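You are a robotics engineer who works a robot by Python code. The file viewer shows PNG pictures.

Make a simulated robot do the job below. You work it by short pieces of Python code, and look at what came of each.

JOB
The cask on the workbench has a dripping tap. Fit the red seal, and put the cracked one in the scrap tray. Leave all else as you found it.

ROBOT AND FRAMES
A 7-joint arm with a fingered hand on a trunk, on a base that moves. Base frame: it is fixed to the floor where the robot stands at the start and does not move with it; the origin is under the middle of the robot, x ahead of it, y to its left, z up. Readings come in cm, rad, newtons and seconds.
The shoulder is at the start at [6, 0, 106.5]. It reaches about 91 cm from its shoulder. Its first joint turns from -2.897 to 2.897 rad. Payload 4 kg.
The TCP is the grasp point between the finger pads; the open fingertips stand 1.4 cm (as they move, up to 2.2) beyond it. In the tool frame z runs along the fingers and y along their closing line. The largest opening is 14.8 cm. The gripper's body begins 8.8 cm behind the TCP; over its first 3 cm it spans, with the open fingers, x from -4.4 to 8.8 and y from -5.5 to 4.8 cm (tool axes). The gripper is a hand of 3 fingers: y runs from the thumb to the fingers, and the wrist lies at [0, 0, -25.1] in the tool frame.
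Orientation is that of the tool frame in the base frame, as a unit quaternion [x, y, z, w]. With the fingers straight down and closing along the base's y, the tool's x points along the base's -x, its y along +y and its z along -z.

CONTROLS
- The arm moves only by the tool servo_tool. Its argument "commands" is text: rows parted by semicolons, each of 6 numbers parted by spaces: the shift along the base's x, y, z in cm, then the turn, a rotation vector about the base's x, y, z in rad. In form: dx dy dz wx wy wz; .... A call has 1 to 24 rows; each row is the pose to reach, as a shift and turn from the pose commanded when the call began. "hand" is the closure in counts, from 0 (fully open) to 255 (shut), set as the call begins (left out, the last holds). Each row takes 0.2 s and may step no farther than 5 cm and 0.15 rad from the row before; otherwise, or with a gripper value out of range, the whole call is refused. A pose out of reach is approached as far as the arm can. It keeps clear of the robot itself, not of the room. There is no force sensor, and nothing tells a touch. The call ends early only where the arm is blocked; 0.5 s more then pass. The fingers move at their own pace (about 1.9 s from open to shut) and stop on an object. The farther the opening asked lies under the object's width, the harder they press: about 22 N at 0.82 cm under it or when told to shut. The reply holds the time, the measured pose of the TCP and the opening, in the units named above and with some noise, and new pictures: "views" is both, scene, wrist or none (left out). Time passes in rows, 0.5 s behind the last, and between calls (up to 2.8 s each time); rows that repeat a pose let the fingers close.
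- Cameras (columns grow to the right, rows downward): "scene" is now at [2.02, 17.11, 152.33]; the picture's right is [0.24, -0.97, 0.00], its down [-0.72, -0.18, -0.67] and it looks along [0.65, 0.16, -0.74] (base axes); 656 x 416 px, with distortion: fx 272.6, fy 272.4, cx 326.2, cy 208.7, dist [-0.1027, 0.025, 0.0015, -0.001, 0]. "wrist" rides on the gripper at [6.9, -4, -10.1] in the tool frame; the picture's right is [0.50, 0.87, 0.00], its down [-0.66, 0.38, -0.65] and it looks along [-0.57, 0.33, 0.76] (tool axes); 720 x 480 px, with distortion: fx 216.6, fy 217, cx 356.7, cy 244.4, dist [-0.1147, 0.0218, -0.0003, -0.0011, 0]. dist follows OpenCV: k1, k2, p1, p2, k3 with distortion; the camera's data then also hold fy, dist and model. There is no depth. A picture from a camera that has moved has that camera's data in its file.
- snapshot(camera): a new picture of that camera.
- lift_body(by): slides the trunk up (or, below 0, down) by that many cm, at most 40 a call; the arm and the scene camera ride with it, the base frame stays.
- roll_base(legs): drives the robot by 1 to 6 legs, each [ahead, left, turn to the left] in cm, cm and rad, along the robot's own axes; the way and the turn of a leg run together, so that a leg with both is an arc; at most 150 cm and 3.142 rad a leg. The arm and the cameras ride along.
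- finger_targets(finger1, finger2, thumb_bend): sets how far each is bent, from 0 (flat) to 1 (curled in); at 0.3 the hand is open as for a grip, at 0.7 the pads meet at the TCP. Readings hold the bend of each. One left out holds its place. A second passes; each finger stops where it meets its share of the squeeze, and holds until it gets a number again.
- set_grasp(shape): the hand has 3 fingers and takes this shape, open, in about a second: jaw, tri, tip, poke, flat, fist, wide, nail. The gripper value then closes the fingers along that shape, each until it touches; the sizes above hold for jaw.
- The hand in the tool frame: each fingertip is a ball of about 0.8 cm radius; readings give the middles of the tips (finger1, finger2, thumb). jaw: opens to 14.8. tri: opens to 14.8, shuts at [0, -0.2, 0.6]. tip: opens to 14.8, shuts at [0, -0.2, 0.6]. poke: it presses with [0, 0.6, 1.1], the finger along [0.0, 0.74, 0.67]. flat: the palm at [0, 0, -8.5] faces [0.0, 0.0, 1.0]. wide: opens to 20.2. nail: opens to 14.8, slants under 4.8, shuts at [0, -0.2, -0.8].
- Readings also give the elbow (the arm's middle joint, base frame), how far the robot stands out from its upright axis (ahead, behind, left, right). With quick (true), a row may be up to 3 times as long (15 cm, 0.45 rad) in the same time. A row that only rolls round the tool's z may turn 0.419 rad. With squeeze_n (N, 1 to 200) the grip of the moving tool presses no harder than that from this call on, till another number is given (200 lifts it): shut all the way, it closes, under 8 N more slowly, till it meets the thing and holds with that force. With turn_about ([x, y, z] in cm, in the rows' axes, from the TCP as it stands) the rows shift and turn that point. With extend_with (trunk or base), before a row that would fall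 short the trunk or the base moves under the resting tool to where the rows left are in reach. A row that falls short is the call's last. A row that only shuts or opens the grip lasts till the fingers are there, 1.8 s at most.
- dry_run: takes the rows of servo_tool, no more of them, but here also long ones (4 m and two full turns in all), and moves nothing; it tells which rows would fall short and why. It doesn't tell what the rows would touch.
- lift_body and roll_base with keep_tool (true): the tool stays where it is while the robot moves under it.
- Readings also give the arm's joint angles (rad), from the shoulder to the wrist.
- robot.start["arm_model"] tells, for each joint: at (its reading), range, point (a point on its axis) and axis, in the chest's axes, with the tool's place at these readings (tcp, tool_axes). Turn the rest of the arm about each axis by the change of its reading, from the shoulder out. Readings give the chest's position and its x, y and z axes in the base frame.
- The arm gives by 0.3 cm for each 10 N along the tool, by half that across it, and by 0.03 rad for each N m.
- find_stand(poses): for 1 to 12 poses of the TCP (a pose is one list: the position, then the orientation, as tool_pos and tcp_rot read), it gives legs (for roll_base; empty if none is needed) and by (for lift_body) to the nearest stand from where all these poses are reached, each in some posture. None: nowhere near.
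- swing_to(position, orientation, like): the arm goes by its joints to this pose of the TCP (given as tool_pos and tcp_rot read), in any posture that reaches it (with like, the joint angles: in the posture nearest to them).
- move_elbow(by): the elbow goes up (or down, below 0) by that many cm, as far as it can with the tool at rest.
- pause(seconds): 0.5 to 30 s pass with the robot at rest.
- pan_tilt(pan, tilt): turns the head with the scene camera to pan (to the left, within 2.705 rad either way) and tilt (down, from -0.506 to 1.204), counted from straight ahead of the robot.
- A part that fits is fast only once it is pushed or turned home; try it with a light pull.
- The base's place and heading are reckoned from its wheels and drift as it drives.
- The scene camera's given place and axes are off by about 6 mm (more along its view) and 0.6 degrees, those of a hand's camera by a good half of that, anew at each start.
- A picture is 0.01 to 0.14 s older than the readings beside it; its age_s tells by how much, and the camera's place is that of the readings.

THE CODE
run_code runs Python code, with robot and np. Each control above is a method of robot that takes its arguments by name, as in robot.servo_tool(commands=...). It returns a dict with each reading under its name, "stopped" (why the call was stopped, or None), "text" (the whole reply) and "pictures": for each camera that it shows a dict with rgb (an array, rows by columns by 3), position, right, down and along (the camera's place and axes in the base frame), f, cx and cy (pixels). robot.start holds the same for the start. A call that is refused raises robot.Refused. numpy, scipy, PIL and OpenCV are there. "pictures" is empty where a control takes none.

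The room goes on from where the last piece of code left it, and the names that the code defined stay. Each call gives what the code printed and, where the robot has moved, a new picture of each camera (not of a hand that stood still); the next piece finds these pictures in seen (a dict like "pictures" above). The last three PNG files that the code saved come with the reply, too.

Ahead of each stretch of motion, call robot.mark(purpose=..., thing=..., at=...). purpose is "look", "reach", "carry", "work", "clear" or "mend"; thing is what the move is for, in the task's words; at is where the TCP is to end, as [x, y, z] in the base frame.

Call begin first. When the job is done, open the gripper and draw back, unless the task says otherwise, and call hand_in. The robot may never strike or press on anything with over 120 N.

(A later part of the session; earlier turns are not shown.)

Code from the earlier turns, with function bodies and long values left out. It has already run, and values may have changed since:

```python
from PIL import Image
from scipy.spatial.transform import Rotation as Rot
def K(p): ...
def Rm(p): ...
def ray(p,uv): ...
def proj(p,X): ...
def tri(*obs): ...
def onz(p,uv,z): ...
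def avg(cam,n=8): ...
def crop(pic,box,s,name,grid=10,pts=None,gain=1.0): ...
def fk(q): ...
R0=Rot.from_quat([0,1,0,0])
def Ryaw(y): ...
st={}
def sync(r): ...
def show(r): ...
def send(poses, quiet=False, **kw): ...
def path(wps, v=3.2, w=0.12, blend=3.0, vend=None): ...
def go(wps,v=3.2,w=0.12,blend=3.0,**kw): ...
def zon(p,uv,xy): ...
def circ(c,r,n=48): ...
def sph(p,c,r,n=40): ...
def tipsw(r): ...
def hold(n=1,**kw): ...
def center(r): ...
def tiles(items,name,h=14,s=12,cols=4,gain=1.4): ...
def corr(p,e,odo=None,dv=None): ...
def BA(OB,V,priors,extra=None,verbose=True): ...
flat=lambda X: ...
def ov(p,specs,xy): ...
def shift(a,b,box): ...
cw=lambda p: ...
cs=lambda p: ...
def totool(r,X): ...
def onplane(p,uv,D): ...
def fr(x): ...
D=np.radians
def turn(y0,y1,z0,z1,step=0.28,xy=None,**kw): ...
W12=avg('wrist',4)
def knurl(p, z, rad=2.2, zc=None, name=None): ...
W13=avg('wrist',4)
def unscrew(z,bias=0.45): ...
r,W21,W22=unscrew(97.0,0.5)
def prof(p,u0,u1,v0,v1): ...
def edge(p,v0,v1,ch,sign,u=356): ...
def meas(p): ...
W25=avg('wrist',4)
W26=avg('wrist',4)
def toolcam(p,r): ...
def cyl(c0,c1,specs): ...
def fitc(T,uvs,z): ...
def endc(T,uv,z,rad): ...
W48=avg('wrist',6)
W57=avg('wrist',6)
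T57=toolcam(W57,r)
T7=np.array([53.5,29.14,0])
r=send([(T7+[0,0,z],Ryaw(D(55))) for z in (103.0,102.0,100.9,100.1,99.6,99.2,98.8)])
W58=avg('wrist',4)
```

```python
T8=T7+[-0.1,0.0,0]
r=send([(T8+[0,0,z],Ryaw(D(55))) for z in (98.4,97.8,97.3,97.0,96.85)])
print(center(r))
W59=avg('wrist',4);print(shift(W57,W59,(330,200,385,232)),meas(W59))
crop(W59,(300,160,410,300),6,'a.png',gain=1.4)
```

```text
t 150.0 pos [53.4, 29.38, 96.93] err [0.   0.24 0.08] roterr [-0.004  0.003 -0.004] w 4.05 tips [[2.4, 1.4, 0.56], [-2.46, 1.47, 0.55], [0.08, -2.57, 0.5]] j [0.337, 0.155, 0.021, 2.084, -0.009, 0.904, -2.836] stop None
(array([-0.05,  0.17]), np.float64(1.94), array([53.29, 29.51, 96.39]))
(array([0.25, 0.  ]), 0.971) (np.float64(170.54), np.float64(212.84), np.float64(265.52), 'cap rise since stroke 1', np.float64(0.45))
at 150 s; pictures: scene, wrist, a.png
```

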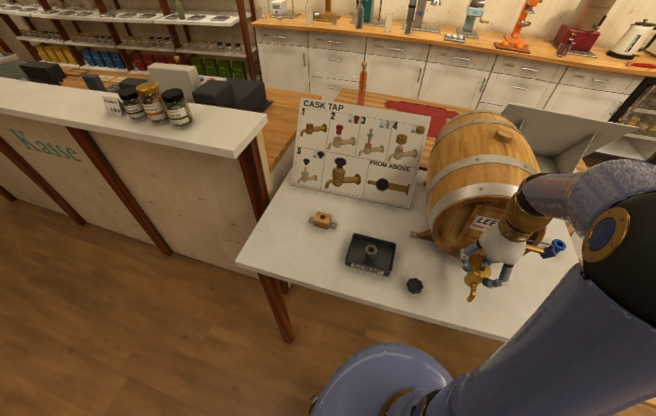

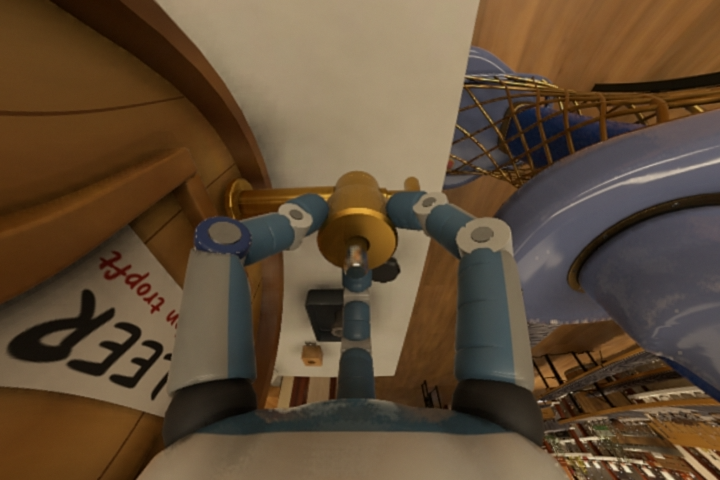

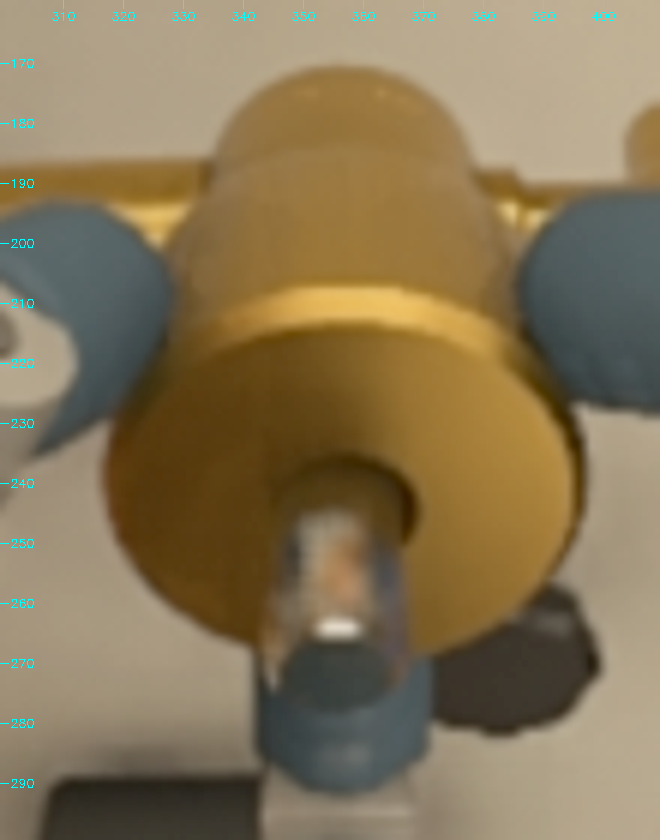

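```python
def turnc(y0,y1,z0,z1,c,off,step=.28):
    out=[]
    for p_,R_ in turn(y0,y1,z0,z1,step=step,xy=c):
        o=R_.apply([off[0],off[1],0]);out.append((p_-[o[0],o[1],0],R_))
    return out
robot.mark(purpose="work",thing="tap cap",at=[53.25,29.45,96.7])
CC=(53.265,29.3)
try:
    r=send(turnc(D(55),D(-150),96.8,96.5,CC,(-.05,.2),step=.26))
except robot.Refused as ex:
    print('refused',ex)
    r=send(turnc(D(55),D(-150),96.8,96.5,CC,(-.05,.2),step=.148))
print(center(r))
W60=avg('wrist',4)
crop(W60,(300,160,410,300),6,'a.png',gain=1.4)
for n in ['W11','W14','W17','W19','W21','W23','W60']:
    p=eval(n);b=edge(p,163,178,[0,0,1],-1);h=edge(p,226,242,[1,1,0],-1);print(n,b,h,round(h-b,2))
```

```text
t 153.6 pos [53.14, 29.45, 96.87] err [-0.07 -0.05  0.37] roterr [ 0.003 -0.003  0.   ] w 4.12 tips [[2.4, 1.4, 0.56], [-2.46, 1.47, 0.55], [0.08, -2.57, 0.5]] j [0.026, 0.157, -0.316, 2.098, 0.066, 0.892, 0.668] stop None
(array([-0.05,  0.17]), np.float64(1.94), array([53.18, 29.28, 96.33]))
W11 170.87 232.29 61.42
W14 171.92 233.42 61.5
W17 170.24 231.09 60.85
W19 170.64 233.35 62.71
W21 169.47 232.8 63.33
W23 170.47 234.51 64.04
W60 171.28 236.06 64.78
at 154 s; pictures: scene, wrist, a.png
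```

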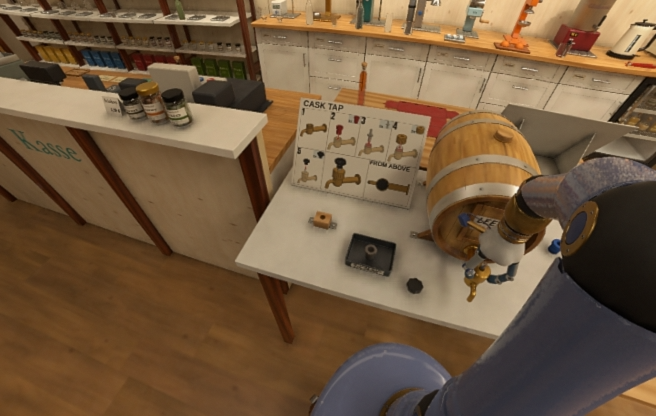

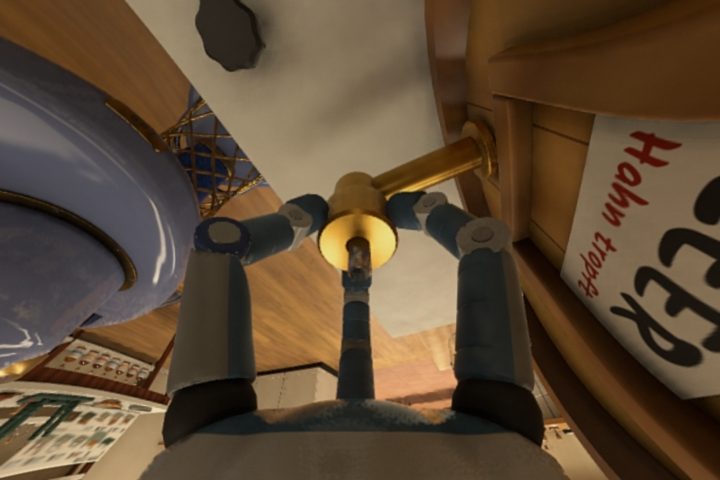

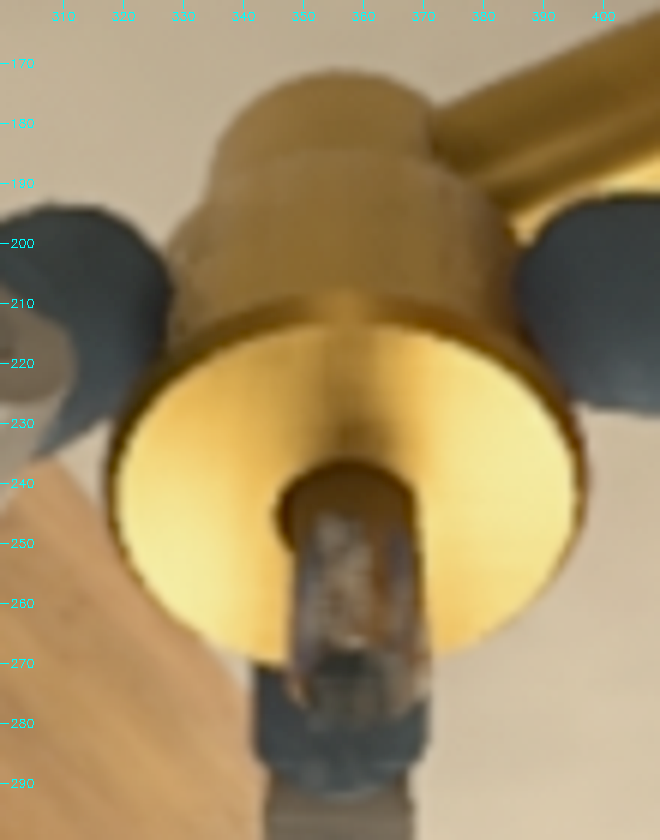

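```python
CC=np.array([53.27,29.3])
def screw(z,bias=0.3,y1=-150,step=.3):
    pz=np.array([*CC,z])
    r=send([(pz,st['R'])]*2+turn(D(-150),D(55),z,z,step=.39,xy=CC),hand=150,quiet=True)
    r=hold(1,hand=255);print(center(r))
    Wa=avg('wrist',4);print(meas(Wa))
    r=send(turn(D(55),D(y1),z,z-bias,step=step,xy=CC))
    print(center(r))
    Wb=avg('wrist',4)
    crop(Wa,(300,160,410,300),6,'a.png',gain=1.4)
    crop(Wb,(300,160,410,300),6,'b.png',gain=1.4)
    return r,Wa,Wb
robot.mark(purpose="work",thing="tap cap",at=[53.27,29.45,96.6])
r,W61,W62=screw(96.75)
```

```text
t 158.0 pos [53.31, 29.43, 96.7] err [ 0.04  0.13 -0.05] roterr [ 0.003  0.004 -0.004] w 4.07 tips [[2.34, 1.42, 0.53], [-2.29, 1.5, 0.56], [0.01, -2.79, 0.51]] j [0.37, 0.157, 0.056, 2.089, -0.01, 0.899, -2.834] stop None
(array([-0.  , -0.03]), np.float64(1.96), array([53.34, 29.41, 96.17]))
(np.float64(169.94), np.float64(212.67), np.float64(267.77), 'cap rise since stroke 1', np.float64(0.42))
t 161.2 pos [53.25, 29.4, 96.6] err [-0.02  0.1   0.15] roterr [ 0.002  0.001 -0.006] w 4.05 tips [[2.34, 1.42, 0.53], [-2.3, 1.27, 0.5], [0.01, -2.79, 0.51]] j [0.049, 0.166, -0.297, 2.094, 0.065, 0.894, 0.672] stop None
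(array([ 0.07, -0.07]), np.float64(1.92), array([53.27, 29.5 , 96.09]))
at 161 s; pictures: scene, wrist, a.png, b.png
```

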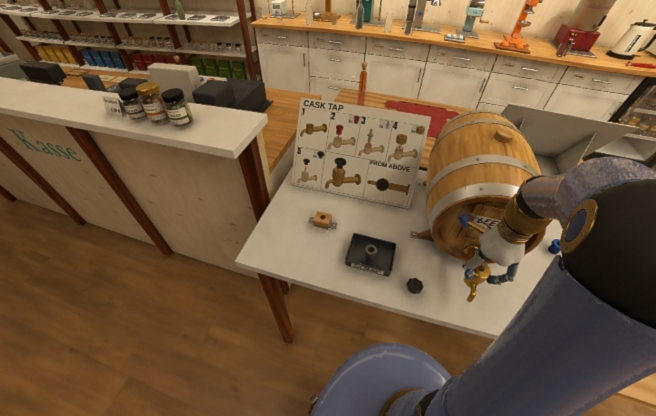

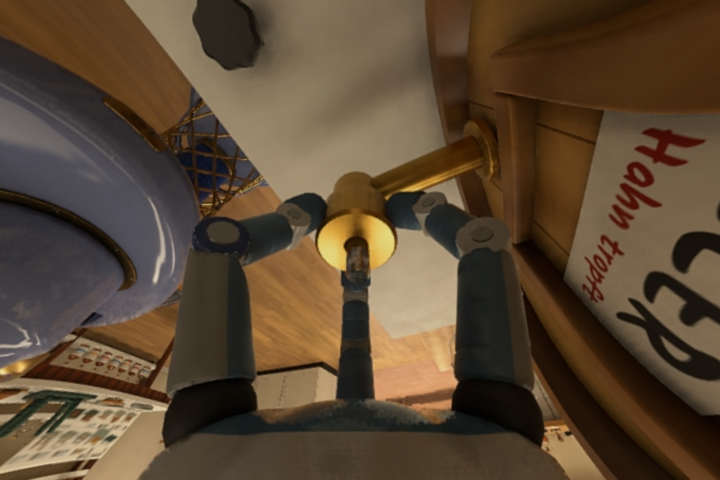

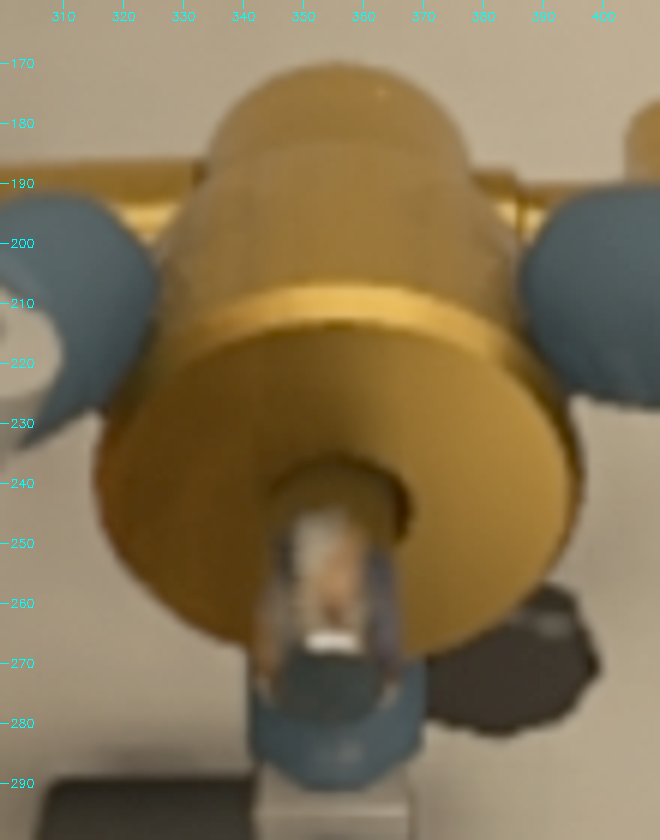

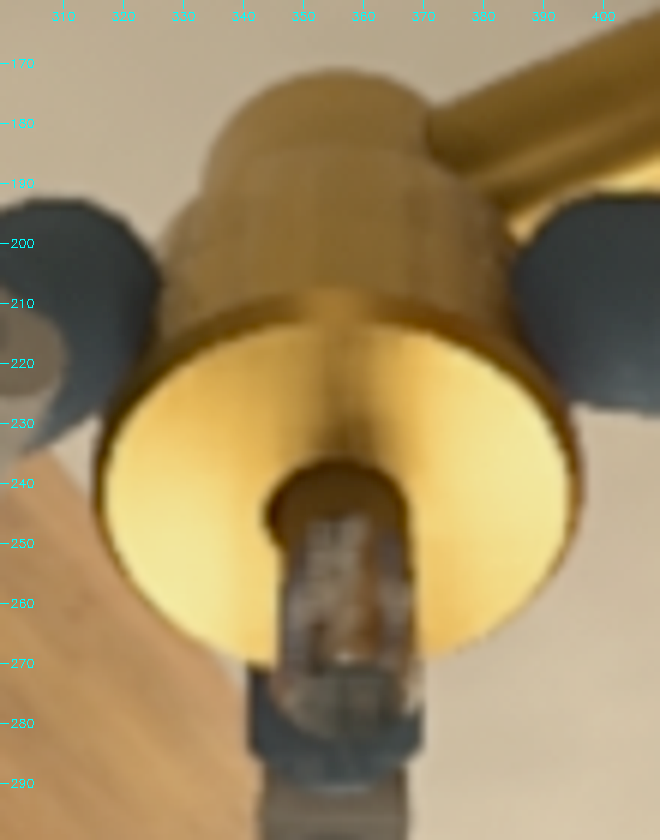

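```python
robot.mark(purpose="work",thing="tap cap",at=[53.27,29.45,96.3])
r,W63,W64=screw(96.6,0.25)
if not r['stopped'] and abs(Rot.from_quat(r['tcp_rot']).__mul__(st['R'].inv()).as_rotvec()[2])<0.02:
    r,W65,W66=screw(96.5,0.25)
```

```text
t 165.6 pos [53.39, 29.49, 96.62] err [0.12 0.19 0.02] roterr [-0.002  0.004 -0.001] w 4.16 tips [[2.36, 1.43, 0.47], [-2.29, 1.36, 0.4], [0.02, -2.71, 0.49]] j [0.386, 0.159, 0.077, 2.091, -0.019, 0.894, -2.827] stop None
(array([0.06, 0.  ]), np.float64(1.91), array([53.36, 29.44, 96.17]))
(np.float64(170.6), np.float64(212.62), np.float64(269.36), 'cap rise since stroke 1', np.float64(0.3))
t 168.8 pos [53.26, 29.41, 96.51] err [-0.01  0.11  0.16] roterr [ 0.004 -0.001 -0.004] w 4.15 tips [[2.36, 1.43, 0.47], [-2.29, 1.36, 0.4], [0.02, -2.71, 0.49]] j [-0.019, 0.168, -0.372, 2.096, 0.084, 0.892, 0.651] stop None
(array([0.06, 0.  ]), np.float64(1.91), array([53.31, 29.44, 96.06]))
t 173.9 pos [53.26, 29.47, 96.47] err [-0.01  0.17 -0.03] roterr [ 0.001  0.003 -0.004] w 4.27 tips [[2.36, 1.46, 0.54], [-2.32, 1.33, 0.45], [0.02, -2.65, 0.52]] j [0.337, 0.159, 0.021, 2.094, -0.005, 0.89, -2.84] stop None
(array([0.06, 0.05]), np.float64(1.9), array([53.18, 29.45, 95.97]))
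(np.float64(171.77), np.float64(213.72), np.float64(272.44), 'cap rise since stroke 1', np.float64(0.18))
t 177.1 pos [53.2, 29.36, 96.38] err [-0.07  0.06  0.13] roterr [ 0.001  0.002 -0.006] w 4.23 tips [[2.36, 1.46, 0.54], [-2.32, 1.33, 0.45], [0.02, -2.65, 0.52]] j [0.016, 0.169, -0.333, 2.096, 0.073, 0.888, 0.667] stop None
(array([0.06, 0.05]), np.float64(1.9), array([53.27, 29.35, 95.88]))
at 177 s; pictures: scene, wrist, a.png, b.png
```

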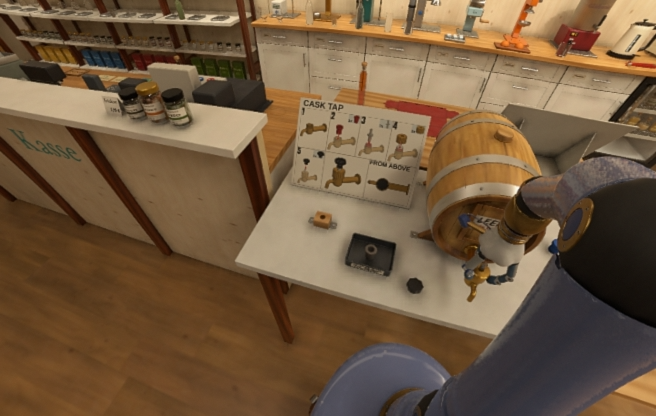

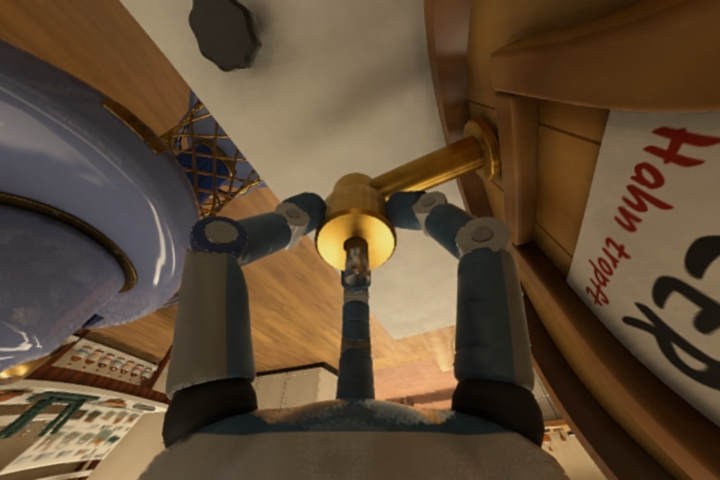

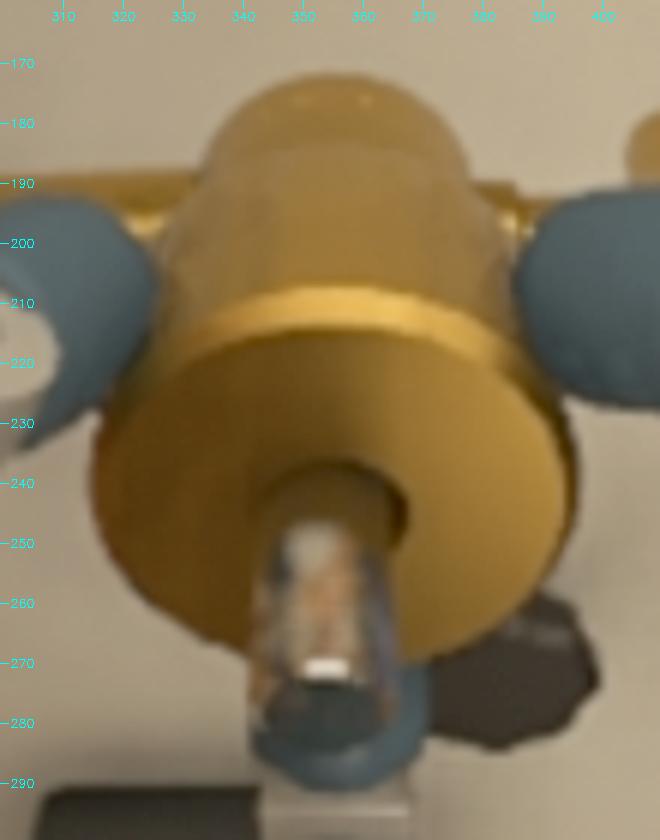

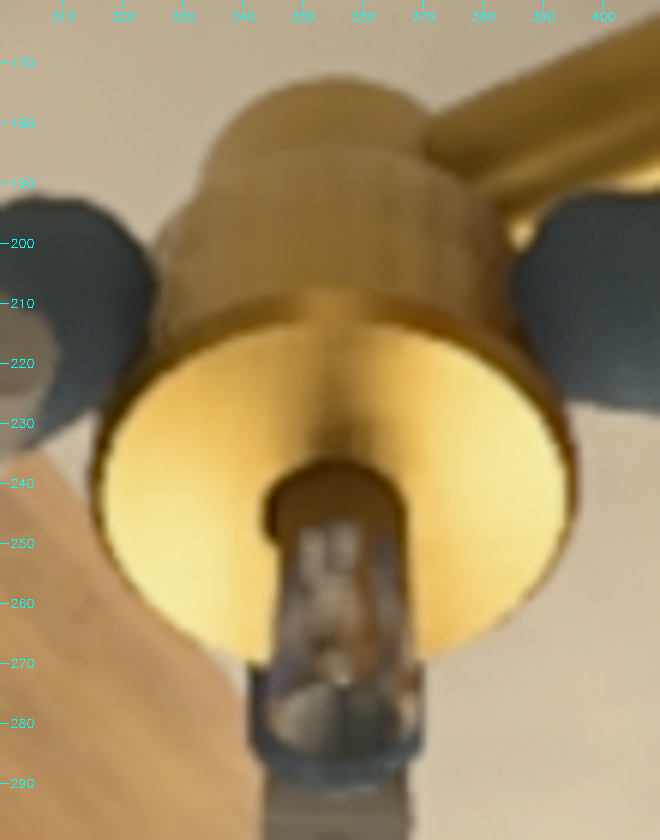

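```python
robot.mark(purpose="work",thing="tap cap",at=[53.27,29.45,96.2])
r,W67,W68=screw(96.4,0.22)
for n in ['W11','W14','W62','W64','W66','W68']:
    p=eval(n);b=edge(p,163,178,[0,0,1],-1);h=edge(p,226,242,[1,1,0],-1);print(n,b,h,round(h-b,2))
```

```text
t 181.9 pos [53.24, 29.42, 96.46] err [-0.03  0.12  0.06] roterr [ 0.002  0.001 -0.002] w 4.28 tips [[2.43, 1.46, 0.43], [-2.43, 1.39, 0.51], [-0.03, -2.7, 0.45]] j [0.365, 0.159, 0.051, 2.093, -0.01, 0.892, -2.834] stop None
(array([0.02, 0.08]), np.float64(1.98), array([53.16, 29.45, 96.  ]))
(np.float64(170.98), np.float64(211.45), np.float64(271.54), 'cap rise since stroke 1', np.float64(0.07))
t 185.1 pos [53.19, 29.38, 96.48] err [-0.08  0.08  0.3 ] roterr [ 0.002 -0.001 -0.006] w 4.28 tips [[2.42, 1.39, 0.51], [-2.43, 1.39, 0.51], [-0.03, -2.7, 0.45]] j [0.037, 0.168, -0.311, 2.098, 0.07, 0.887, 0.668] stop None
(array([-0.  ,  0.06]), np.float64(1.96), array([53.22, 29.32, 95.99]))
W11 170.87 232.29 61.42
W14 171.92 233.42 61.5
W62 170.91 235.97 65.06
W64 171.5 235.27 63.77
W66 172.3 235.9 63.6
W68 171.91 234.38 62.47
at 185 s; pictures: scene, wrist, a.png, b.png
```

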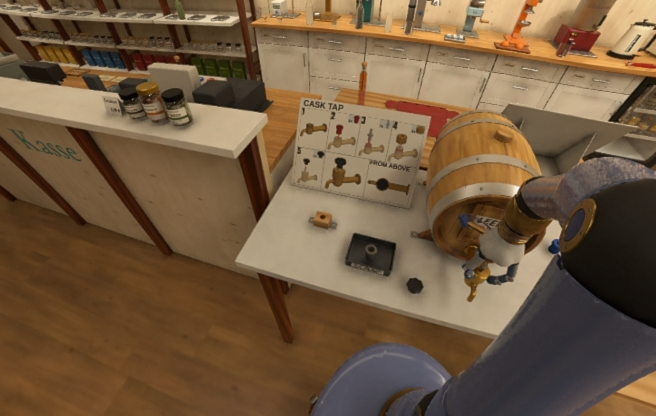

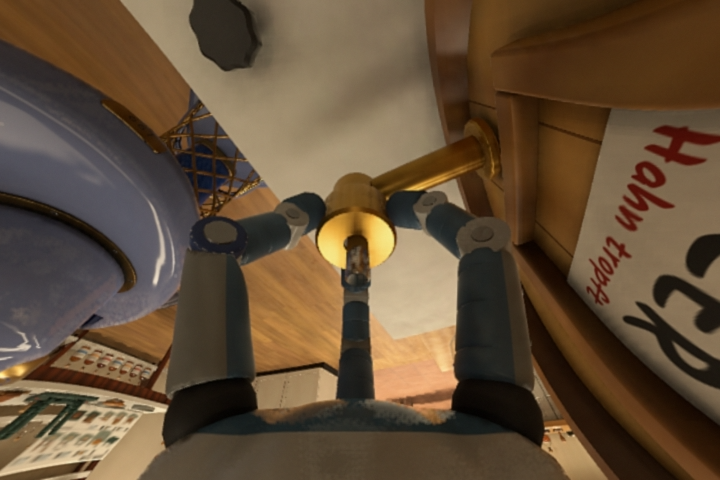

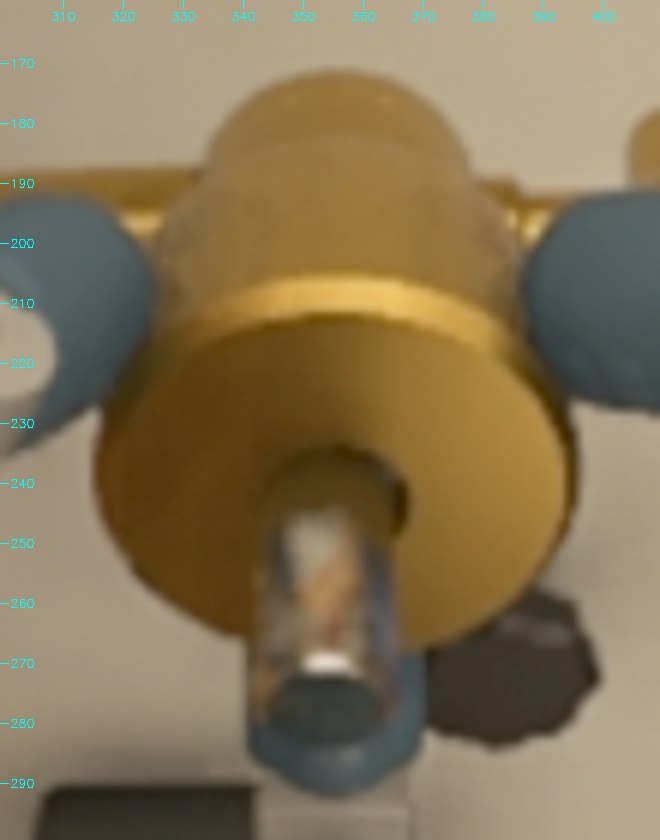

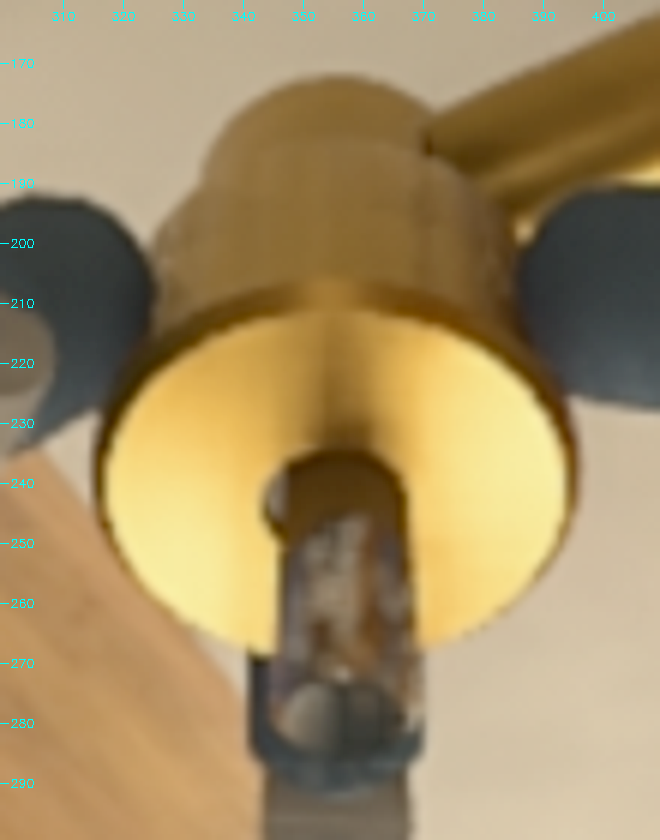

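```python
robot.mark(purpose="work",thing="tap cap",at=[53.27,29.45,96.3])
z=96.35
r=send([(np.r_[CC,z],st['R'])]*2+turn(D(-150),D(55),z,z,step=.39,xy=CC),hand=150,quiet=True)
r=hold(1,hand=255);print(center(r))
W69=avg('wrist',6);print(meas(W69))
r=send(turn(D(55),D(-20),z,z-.1,step=.22,xy=CC));print(center(r))
W70=avg('wrist',6)
crop(W69,(300,160,410,300),6,'a.png',gain=1.4)
crop(W70,(300,160,410,300),6,'b.png',gain=1.4)
```

```text
t 189.3 pos [53.15, 29.36, 96.35] err [-0.12  0.06  0.  ] roterr [ 0.    -0.004 -0.004] w 4.37 tips [[2.45, 1.52, 0.5], [-2.52, 1.43, 0.47], [0.07, -2.88, 0.51]] j [0.384, 0.157, 0.07, 2.098, -0.01, 0.883, -2.831] stop None
(array([-0.01,  0.01]), np.float64(2.09), array([53.15, 29.37, 95.86]))
(np.float64(170.88), np.float64(210.44), np.float64(271.86), 'cap rise since stroke 1', np.float64(-0.02))
t 191.3 pos [53.47, 29.36, 96.33] err [0.2  0.06 0.08] roterr [-0.001  0.004  0.005] w 4.32 tips [[2.45, 1.29, 0.49], [-2.29, 1.39, 0.49], [-0.01, -2.8, 0.5]] j [0.262, 0.164, -0.058, 2.093, 0.007, 0.888, -1.548] stop None
(array([ 0.05, -0.05]), np.float64(1.95), array([53.4 , 29.33, 95.84]))
at 191 s; pictures: scene, wrist, a.png, b.png
```

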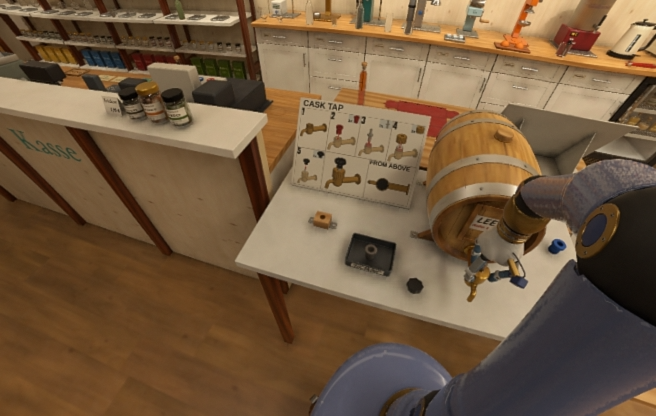

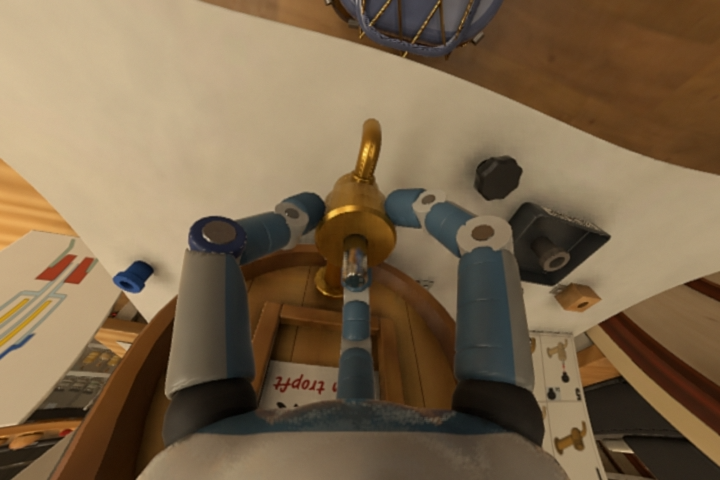

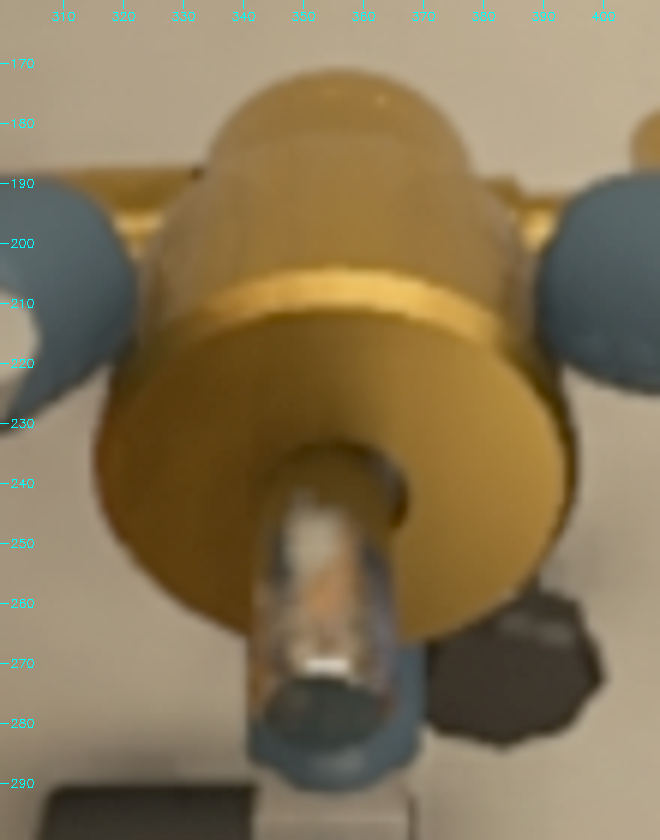

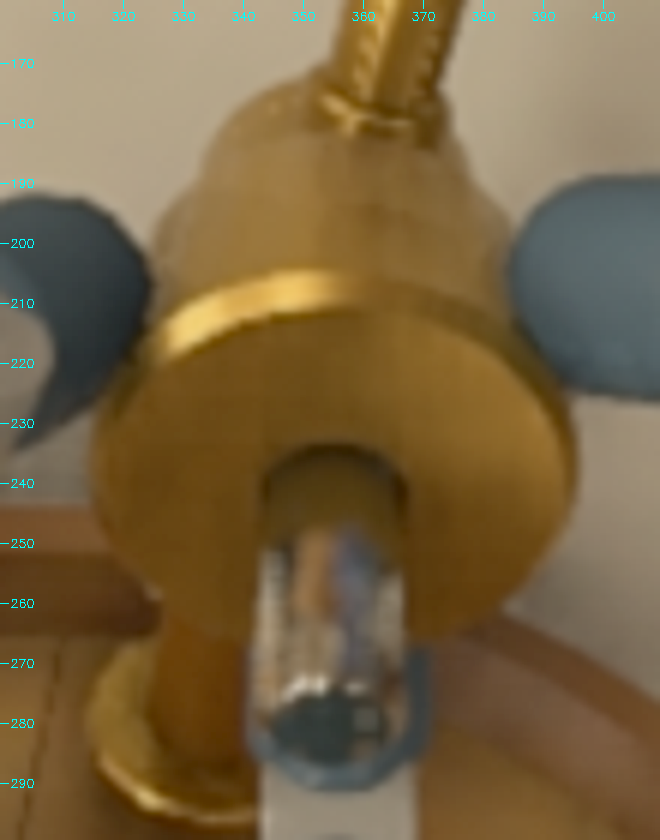

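```python
r=send(turn(D(-20),D(-70),96.25,96.2,step=.2,xy=CC));print(center(r),r['bend'])
W71=avg('wrist',6)
crop(W71,(300,160,410,300),6,'a.png',gain=1.4)
Image.fromarray(np.vstack([knurl(cw(p),(97.0,94.6)) for p in (W69,W70,W71)])).resize((1000,600)).save('b.png')
```

```text
t 193.0 pos [53.27, 29.3, 96.32] err [0.   0.   0.12] roterr [0.    0.    0.008] w 4.28 tips [[2.54, 0.96, 0.54], [-2.15, 1.57, 0.52], [0.0, -2.62, 0.49]] j [0.187, 0.162, -0.145, 2.098, 0.028, 0.883, -0.703] stop None
(array([0.04, 0.05]), np.float64(1.87), array([53.3 , 29.35, 95.8 ])) [0.6, 0.6, 0.58]
at 193 s; pictures: scene, wrist, a.png, b.png
```

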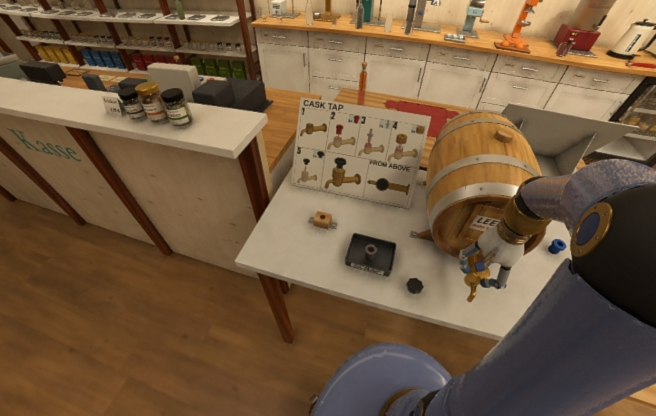

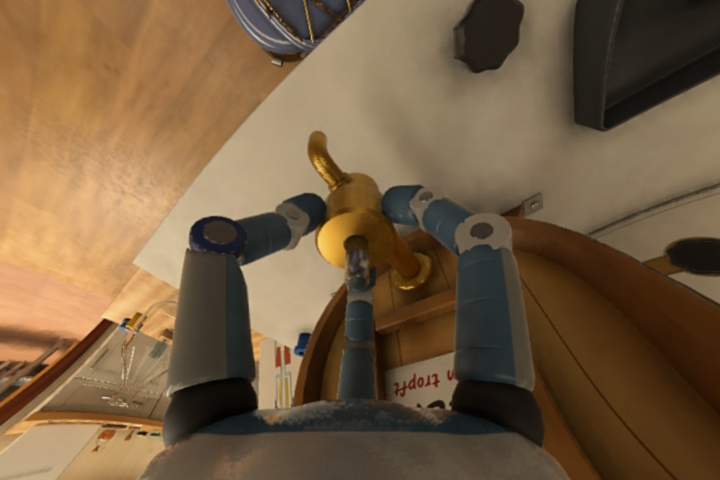

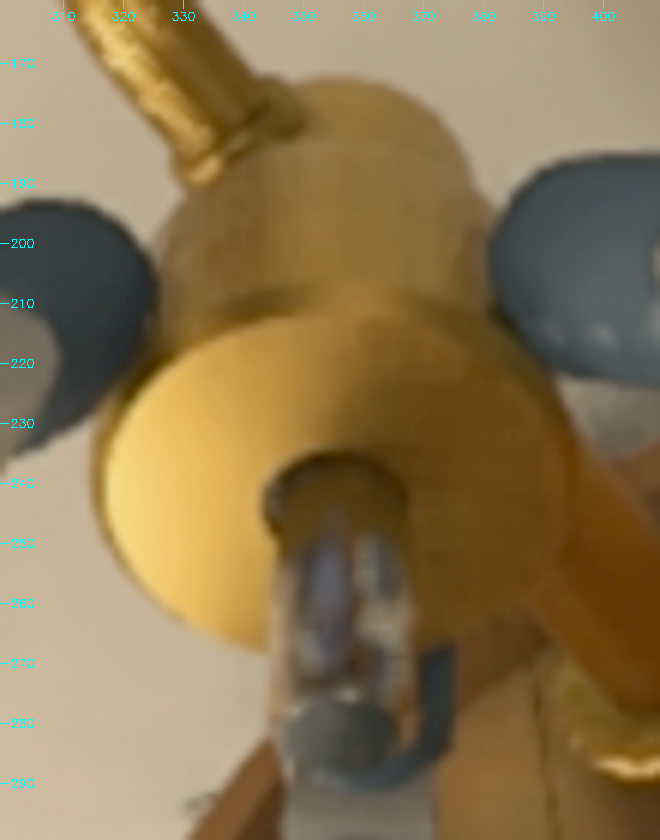

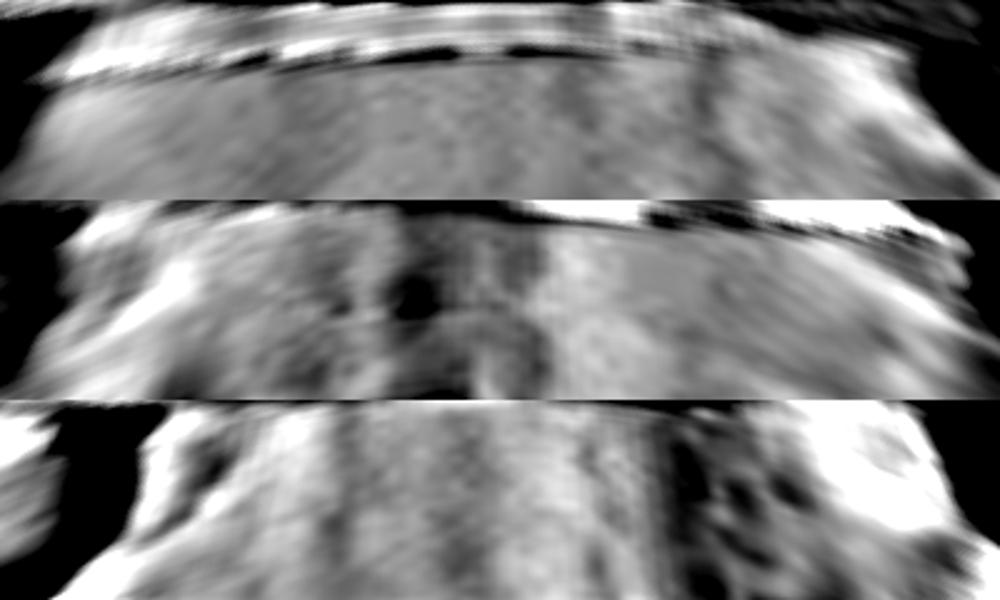

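```python
r=send(turn(D(-70),D(-105),96.2,96.2,step=.16,xy=CC));print(center(r),r['bend'])
t=np.array(r['fingertips']);print(np.degrees(np.arctan2(t[:,1],t[:,0])).round(1))
W72=avg('wrist',6)
crop(W72,(300,160,410,300),6,'a.png',gain=1.4)
crop(W12,(300,160,410,300),6,'b.png',gain=1.4)
for p in (W70,W71): pass
print(shift(W71,W72,(384,186,408,222)),shift(W70,W71,(384,190,408,222)))
```

```text
t 194.7 pos [53.23, 29.33, 96.33] err [-0.04  0.03  0.13] roterr [0.    0.003 0.028] w 4.28 tips [[2.52, 1.12, 0.44], [-2.23, 1.64, 0.47], [0.0, -2.62, 0.49]] j [0.056, 0.166, -0.286, 2.098, 0.061, 0.887, -0.141] stop None
(array([0. , 0.1]), np.float64(1.92), array([53.32, 29.31, 95.86])) [0.6, 0.6, 0.58]
[ 24.  143.7 -90. ]
(array([0.25, 1.  ]), 0.945) (array([-3.25, -2.75]), 0.903)
at 195 s; pictures: scene, wrist, a.png, b.png
```

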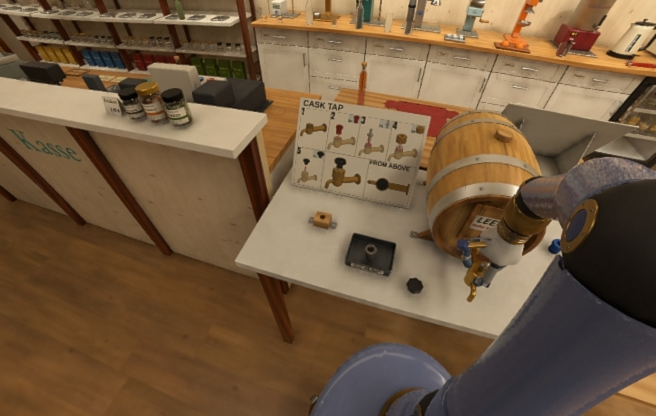

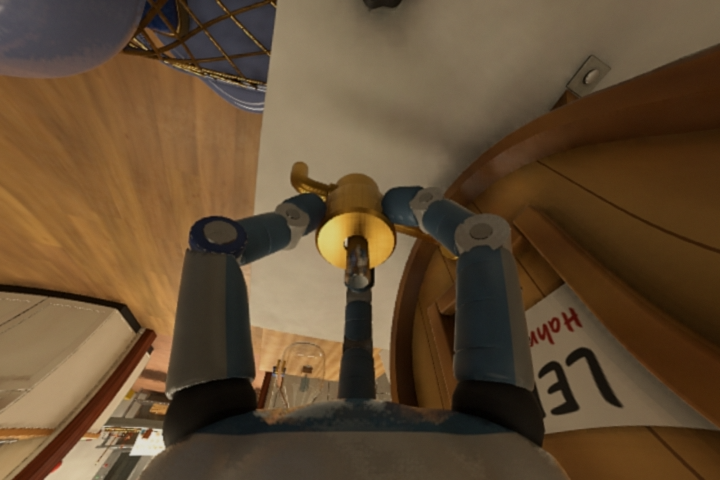

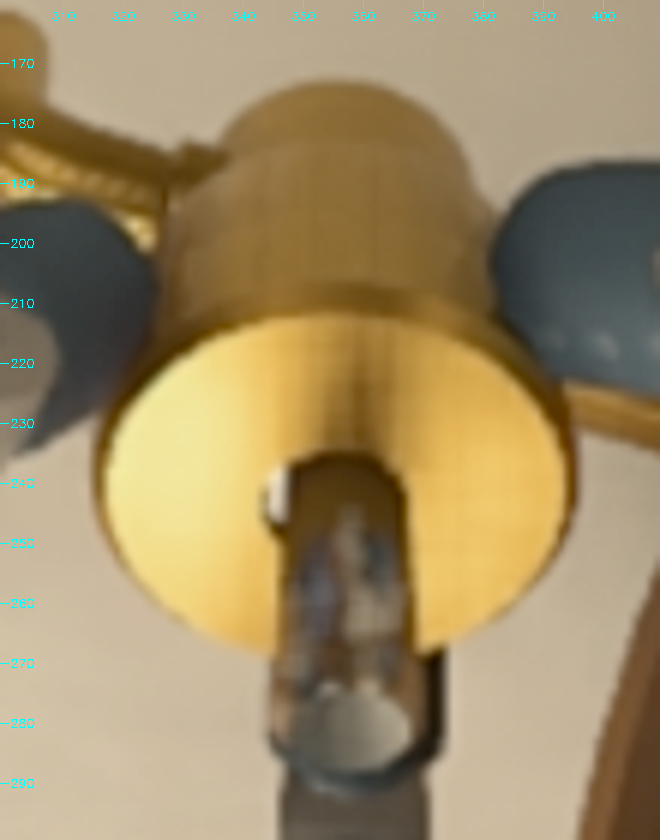

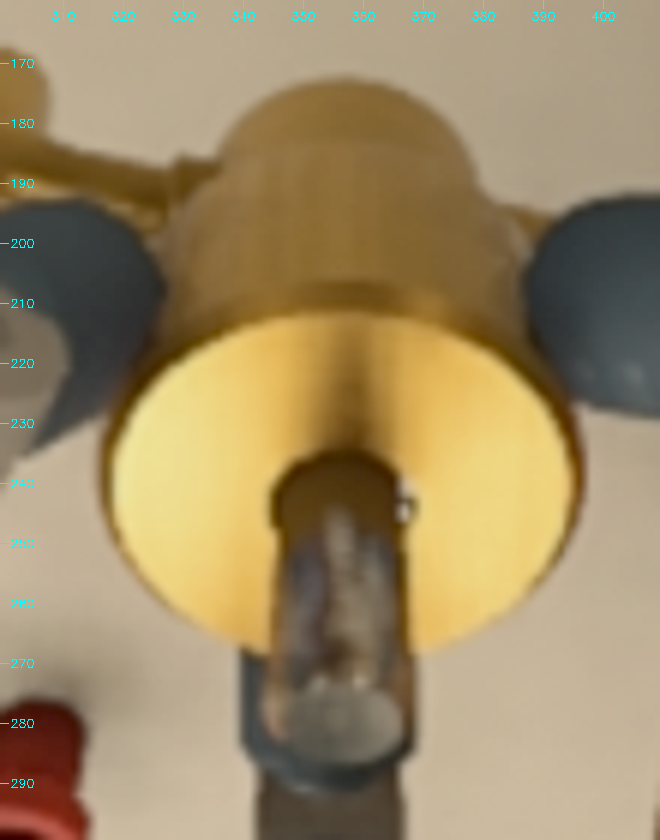

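```python
for n in ['W11','W12','W72']:
    p=eval(n);b=edge(p,163,178,[0,0,1],-1);h=edge(p,226,242,[1,1,0],-1);c=edge(p,206,216,[1,1,0],1,348);print(n,b,h,round(h-b,2),round(c-b,2))
r=send(turn(D(-105),D(-120),96.2,96.2,step=.12,xy=CC));print(center(r),r['bend'])
t=np.array(r['fingertips']);print(np.degrees(np.arctan2(t[:,1],t[:,0])).round(1))
W73=avg('wrist',6)
Image.fromarray(np.vstack([knurl(cw(p),(96.8,94.6)) for p in (W71,W72,W73)])).resize((1000,600)).save('b.png')
```

```text
W11 170.87 232.29 61.42 39.77
W12 172.53 234.31 61.78 39.94
W72 173.08 234.63 61.55 39.44
t 195.8 pos [53.37, 29.67, 96.37] err [0.1  0.37 0.17] roterr [0.004 0.    0.028] w 4.2 tips [[2.31, 1.0, 0.45], [-2.42, 1.69, 0.49], [0.0, -2.62, 0.49]] j [0.031, 0.169, -0.311, 2.096, 0.072, 0.888, 0.115] stop None
(array([-0.24,  0.08]), np.float64(1.91), array([53.33, 29.42, 95.89])) [0.61, 0.59, 0.59]
[ 23.4 145.1 -90. ]
at 196 s; pictures: scene, wrist, b.png
```

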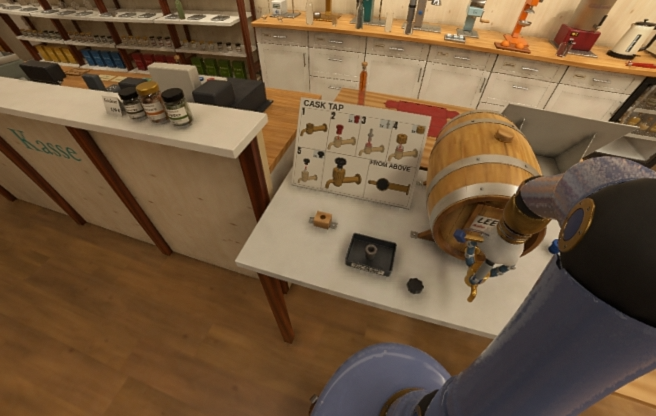

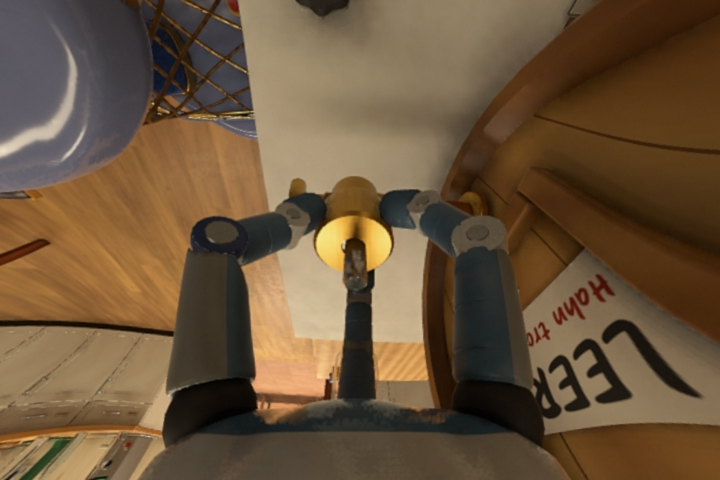

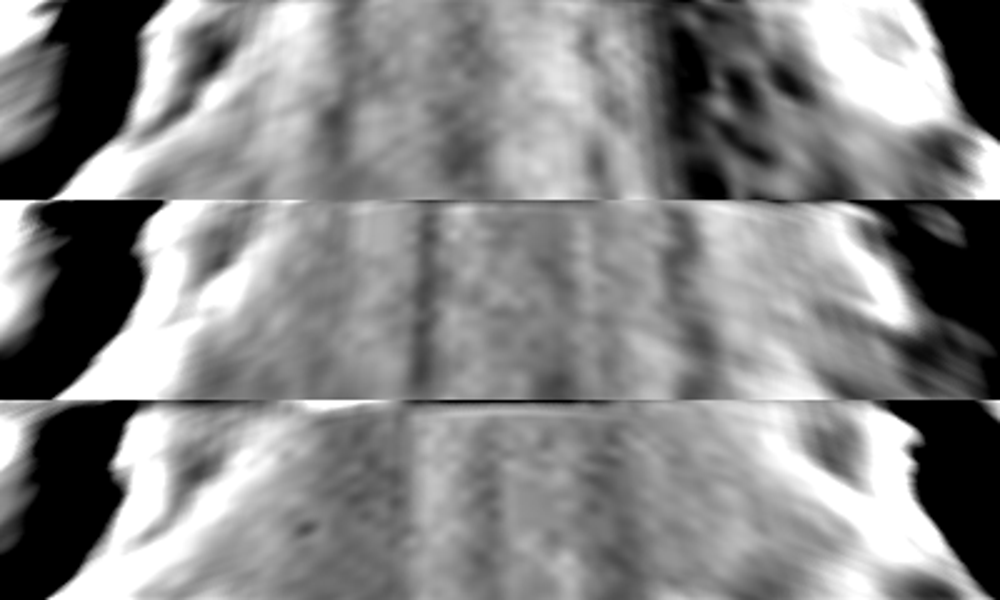

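```python
robot.mark(purpose="clear",thing="tap cap",at=[53.27,29.45,103.5])
r=hold(1,hand=145)
W74=avg('wrist',4)
robot.mark(purpose="reach",thing="tap knob",at=[51.05,42.65,88.5])
K2=np.array([51.0,42.5,0])
ps=path([(np.r_[CC,103.8],D(-103)),((51.3,41.5,103.8),D(-45)),(K2+[0,0,93],D(-5)),(K2+[0,0,88.5],0)],w=0.14,blend=3)
for p_,R_ in ps: print(p_.round(1),round(np.degrees((R_*R0.inv()).as_rotvec()[2])),end=' | ')
r=send(ps)
W75=avg('wrist',4)
crop(W75,(300,160,410,290),6,'a.png',gain=1.6)
crop(W74,(300,160,410,300),6,'b.png',gain=1.4)
```

```text
t 197.3 pos [53.38, 29.51, 96.36] err [0.11 0.21 0.16] roterr [ 0.006  0.001 -0.003] w 6.47 tips [[3.48, 2.02, 0.6], [-3.39, 2.04, 0.46], [-0.01, -3.87, 0.47]] j [0.031, 0.168, -0.316, 2.098, 0.072, 0.888, 0.14] stop None
[53.3 29.3 97. ] -118 | [53.3 29.3 99.4] -112 | [ 53.2  29.7 102.5] -105 | [ 53.   31.1 103.6] -97 | [ 52.7  32.6 103.8] -89 | [ 52.5  34.1 103.8] -81 | [ 52.2  35.6 103.8] -73 | [ 52.   37.1 103.8] -65 | [ 51.8  38.7 103.8] -57 | [ 51.5  40.1 103.5] -49 | [ 51.3  41.4 102.3] -41 | [ 51.2  41.8 100.3] -33 | [51.1 42.  98.3] -25 | [51.1 42.2 96.2] -17 | [51.  42.4 94.2] -10 | [51.  42.5 91.6] -4 | [51.  42.5 89.3] -1 | [51.  42.5 88.5] 0 | t 201.3 pos [50.97, 42.69, 88.6] err [-0.03  0.19  0.1 ] roterr [ 0.004  0.    -0.002] w 6.5 tips [[3.48, 2.02, 0.6], [-3.39, 2.04, 0.46], [-0.01, -3.87, 0.47]] j [-0.113, 0.227, -0.061, 2.318, 0.03, 0.597, -1.539] stop None
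at 201 s; pictures: scene, wrist, a.png, b.png
```

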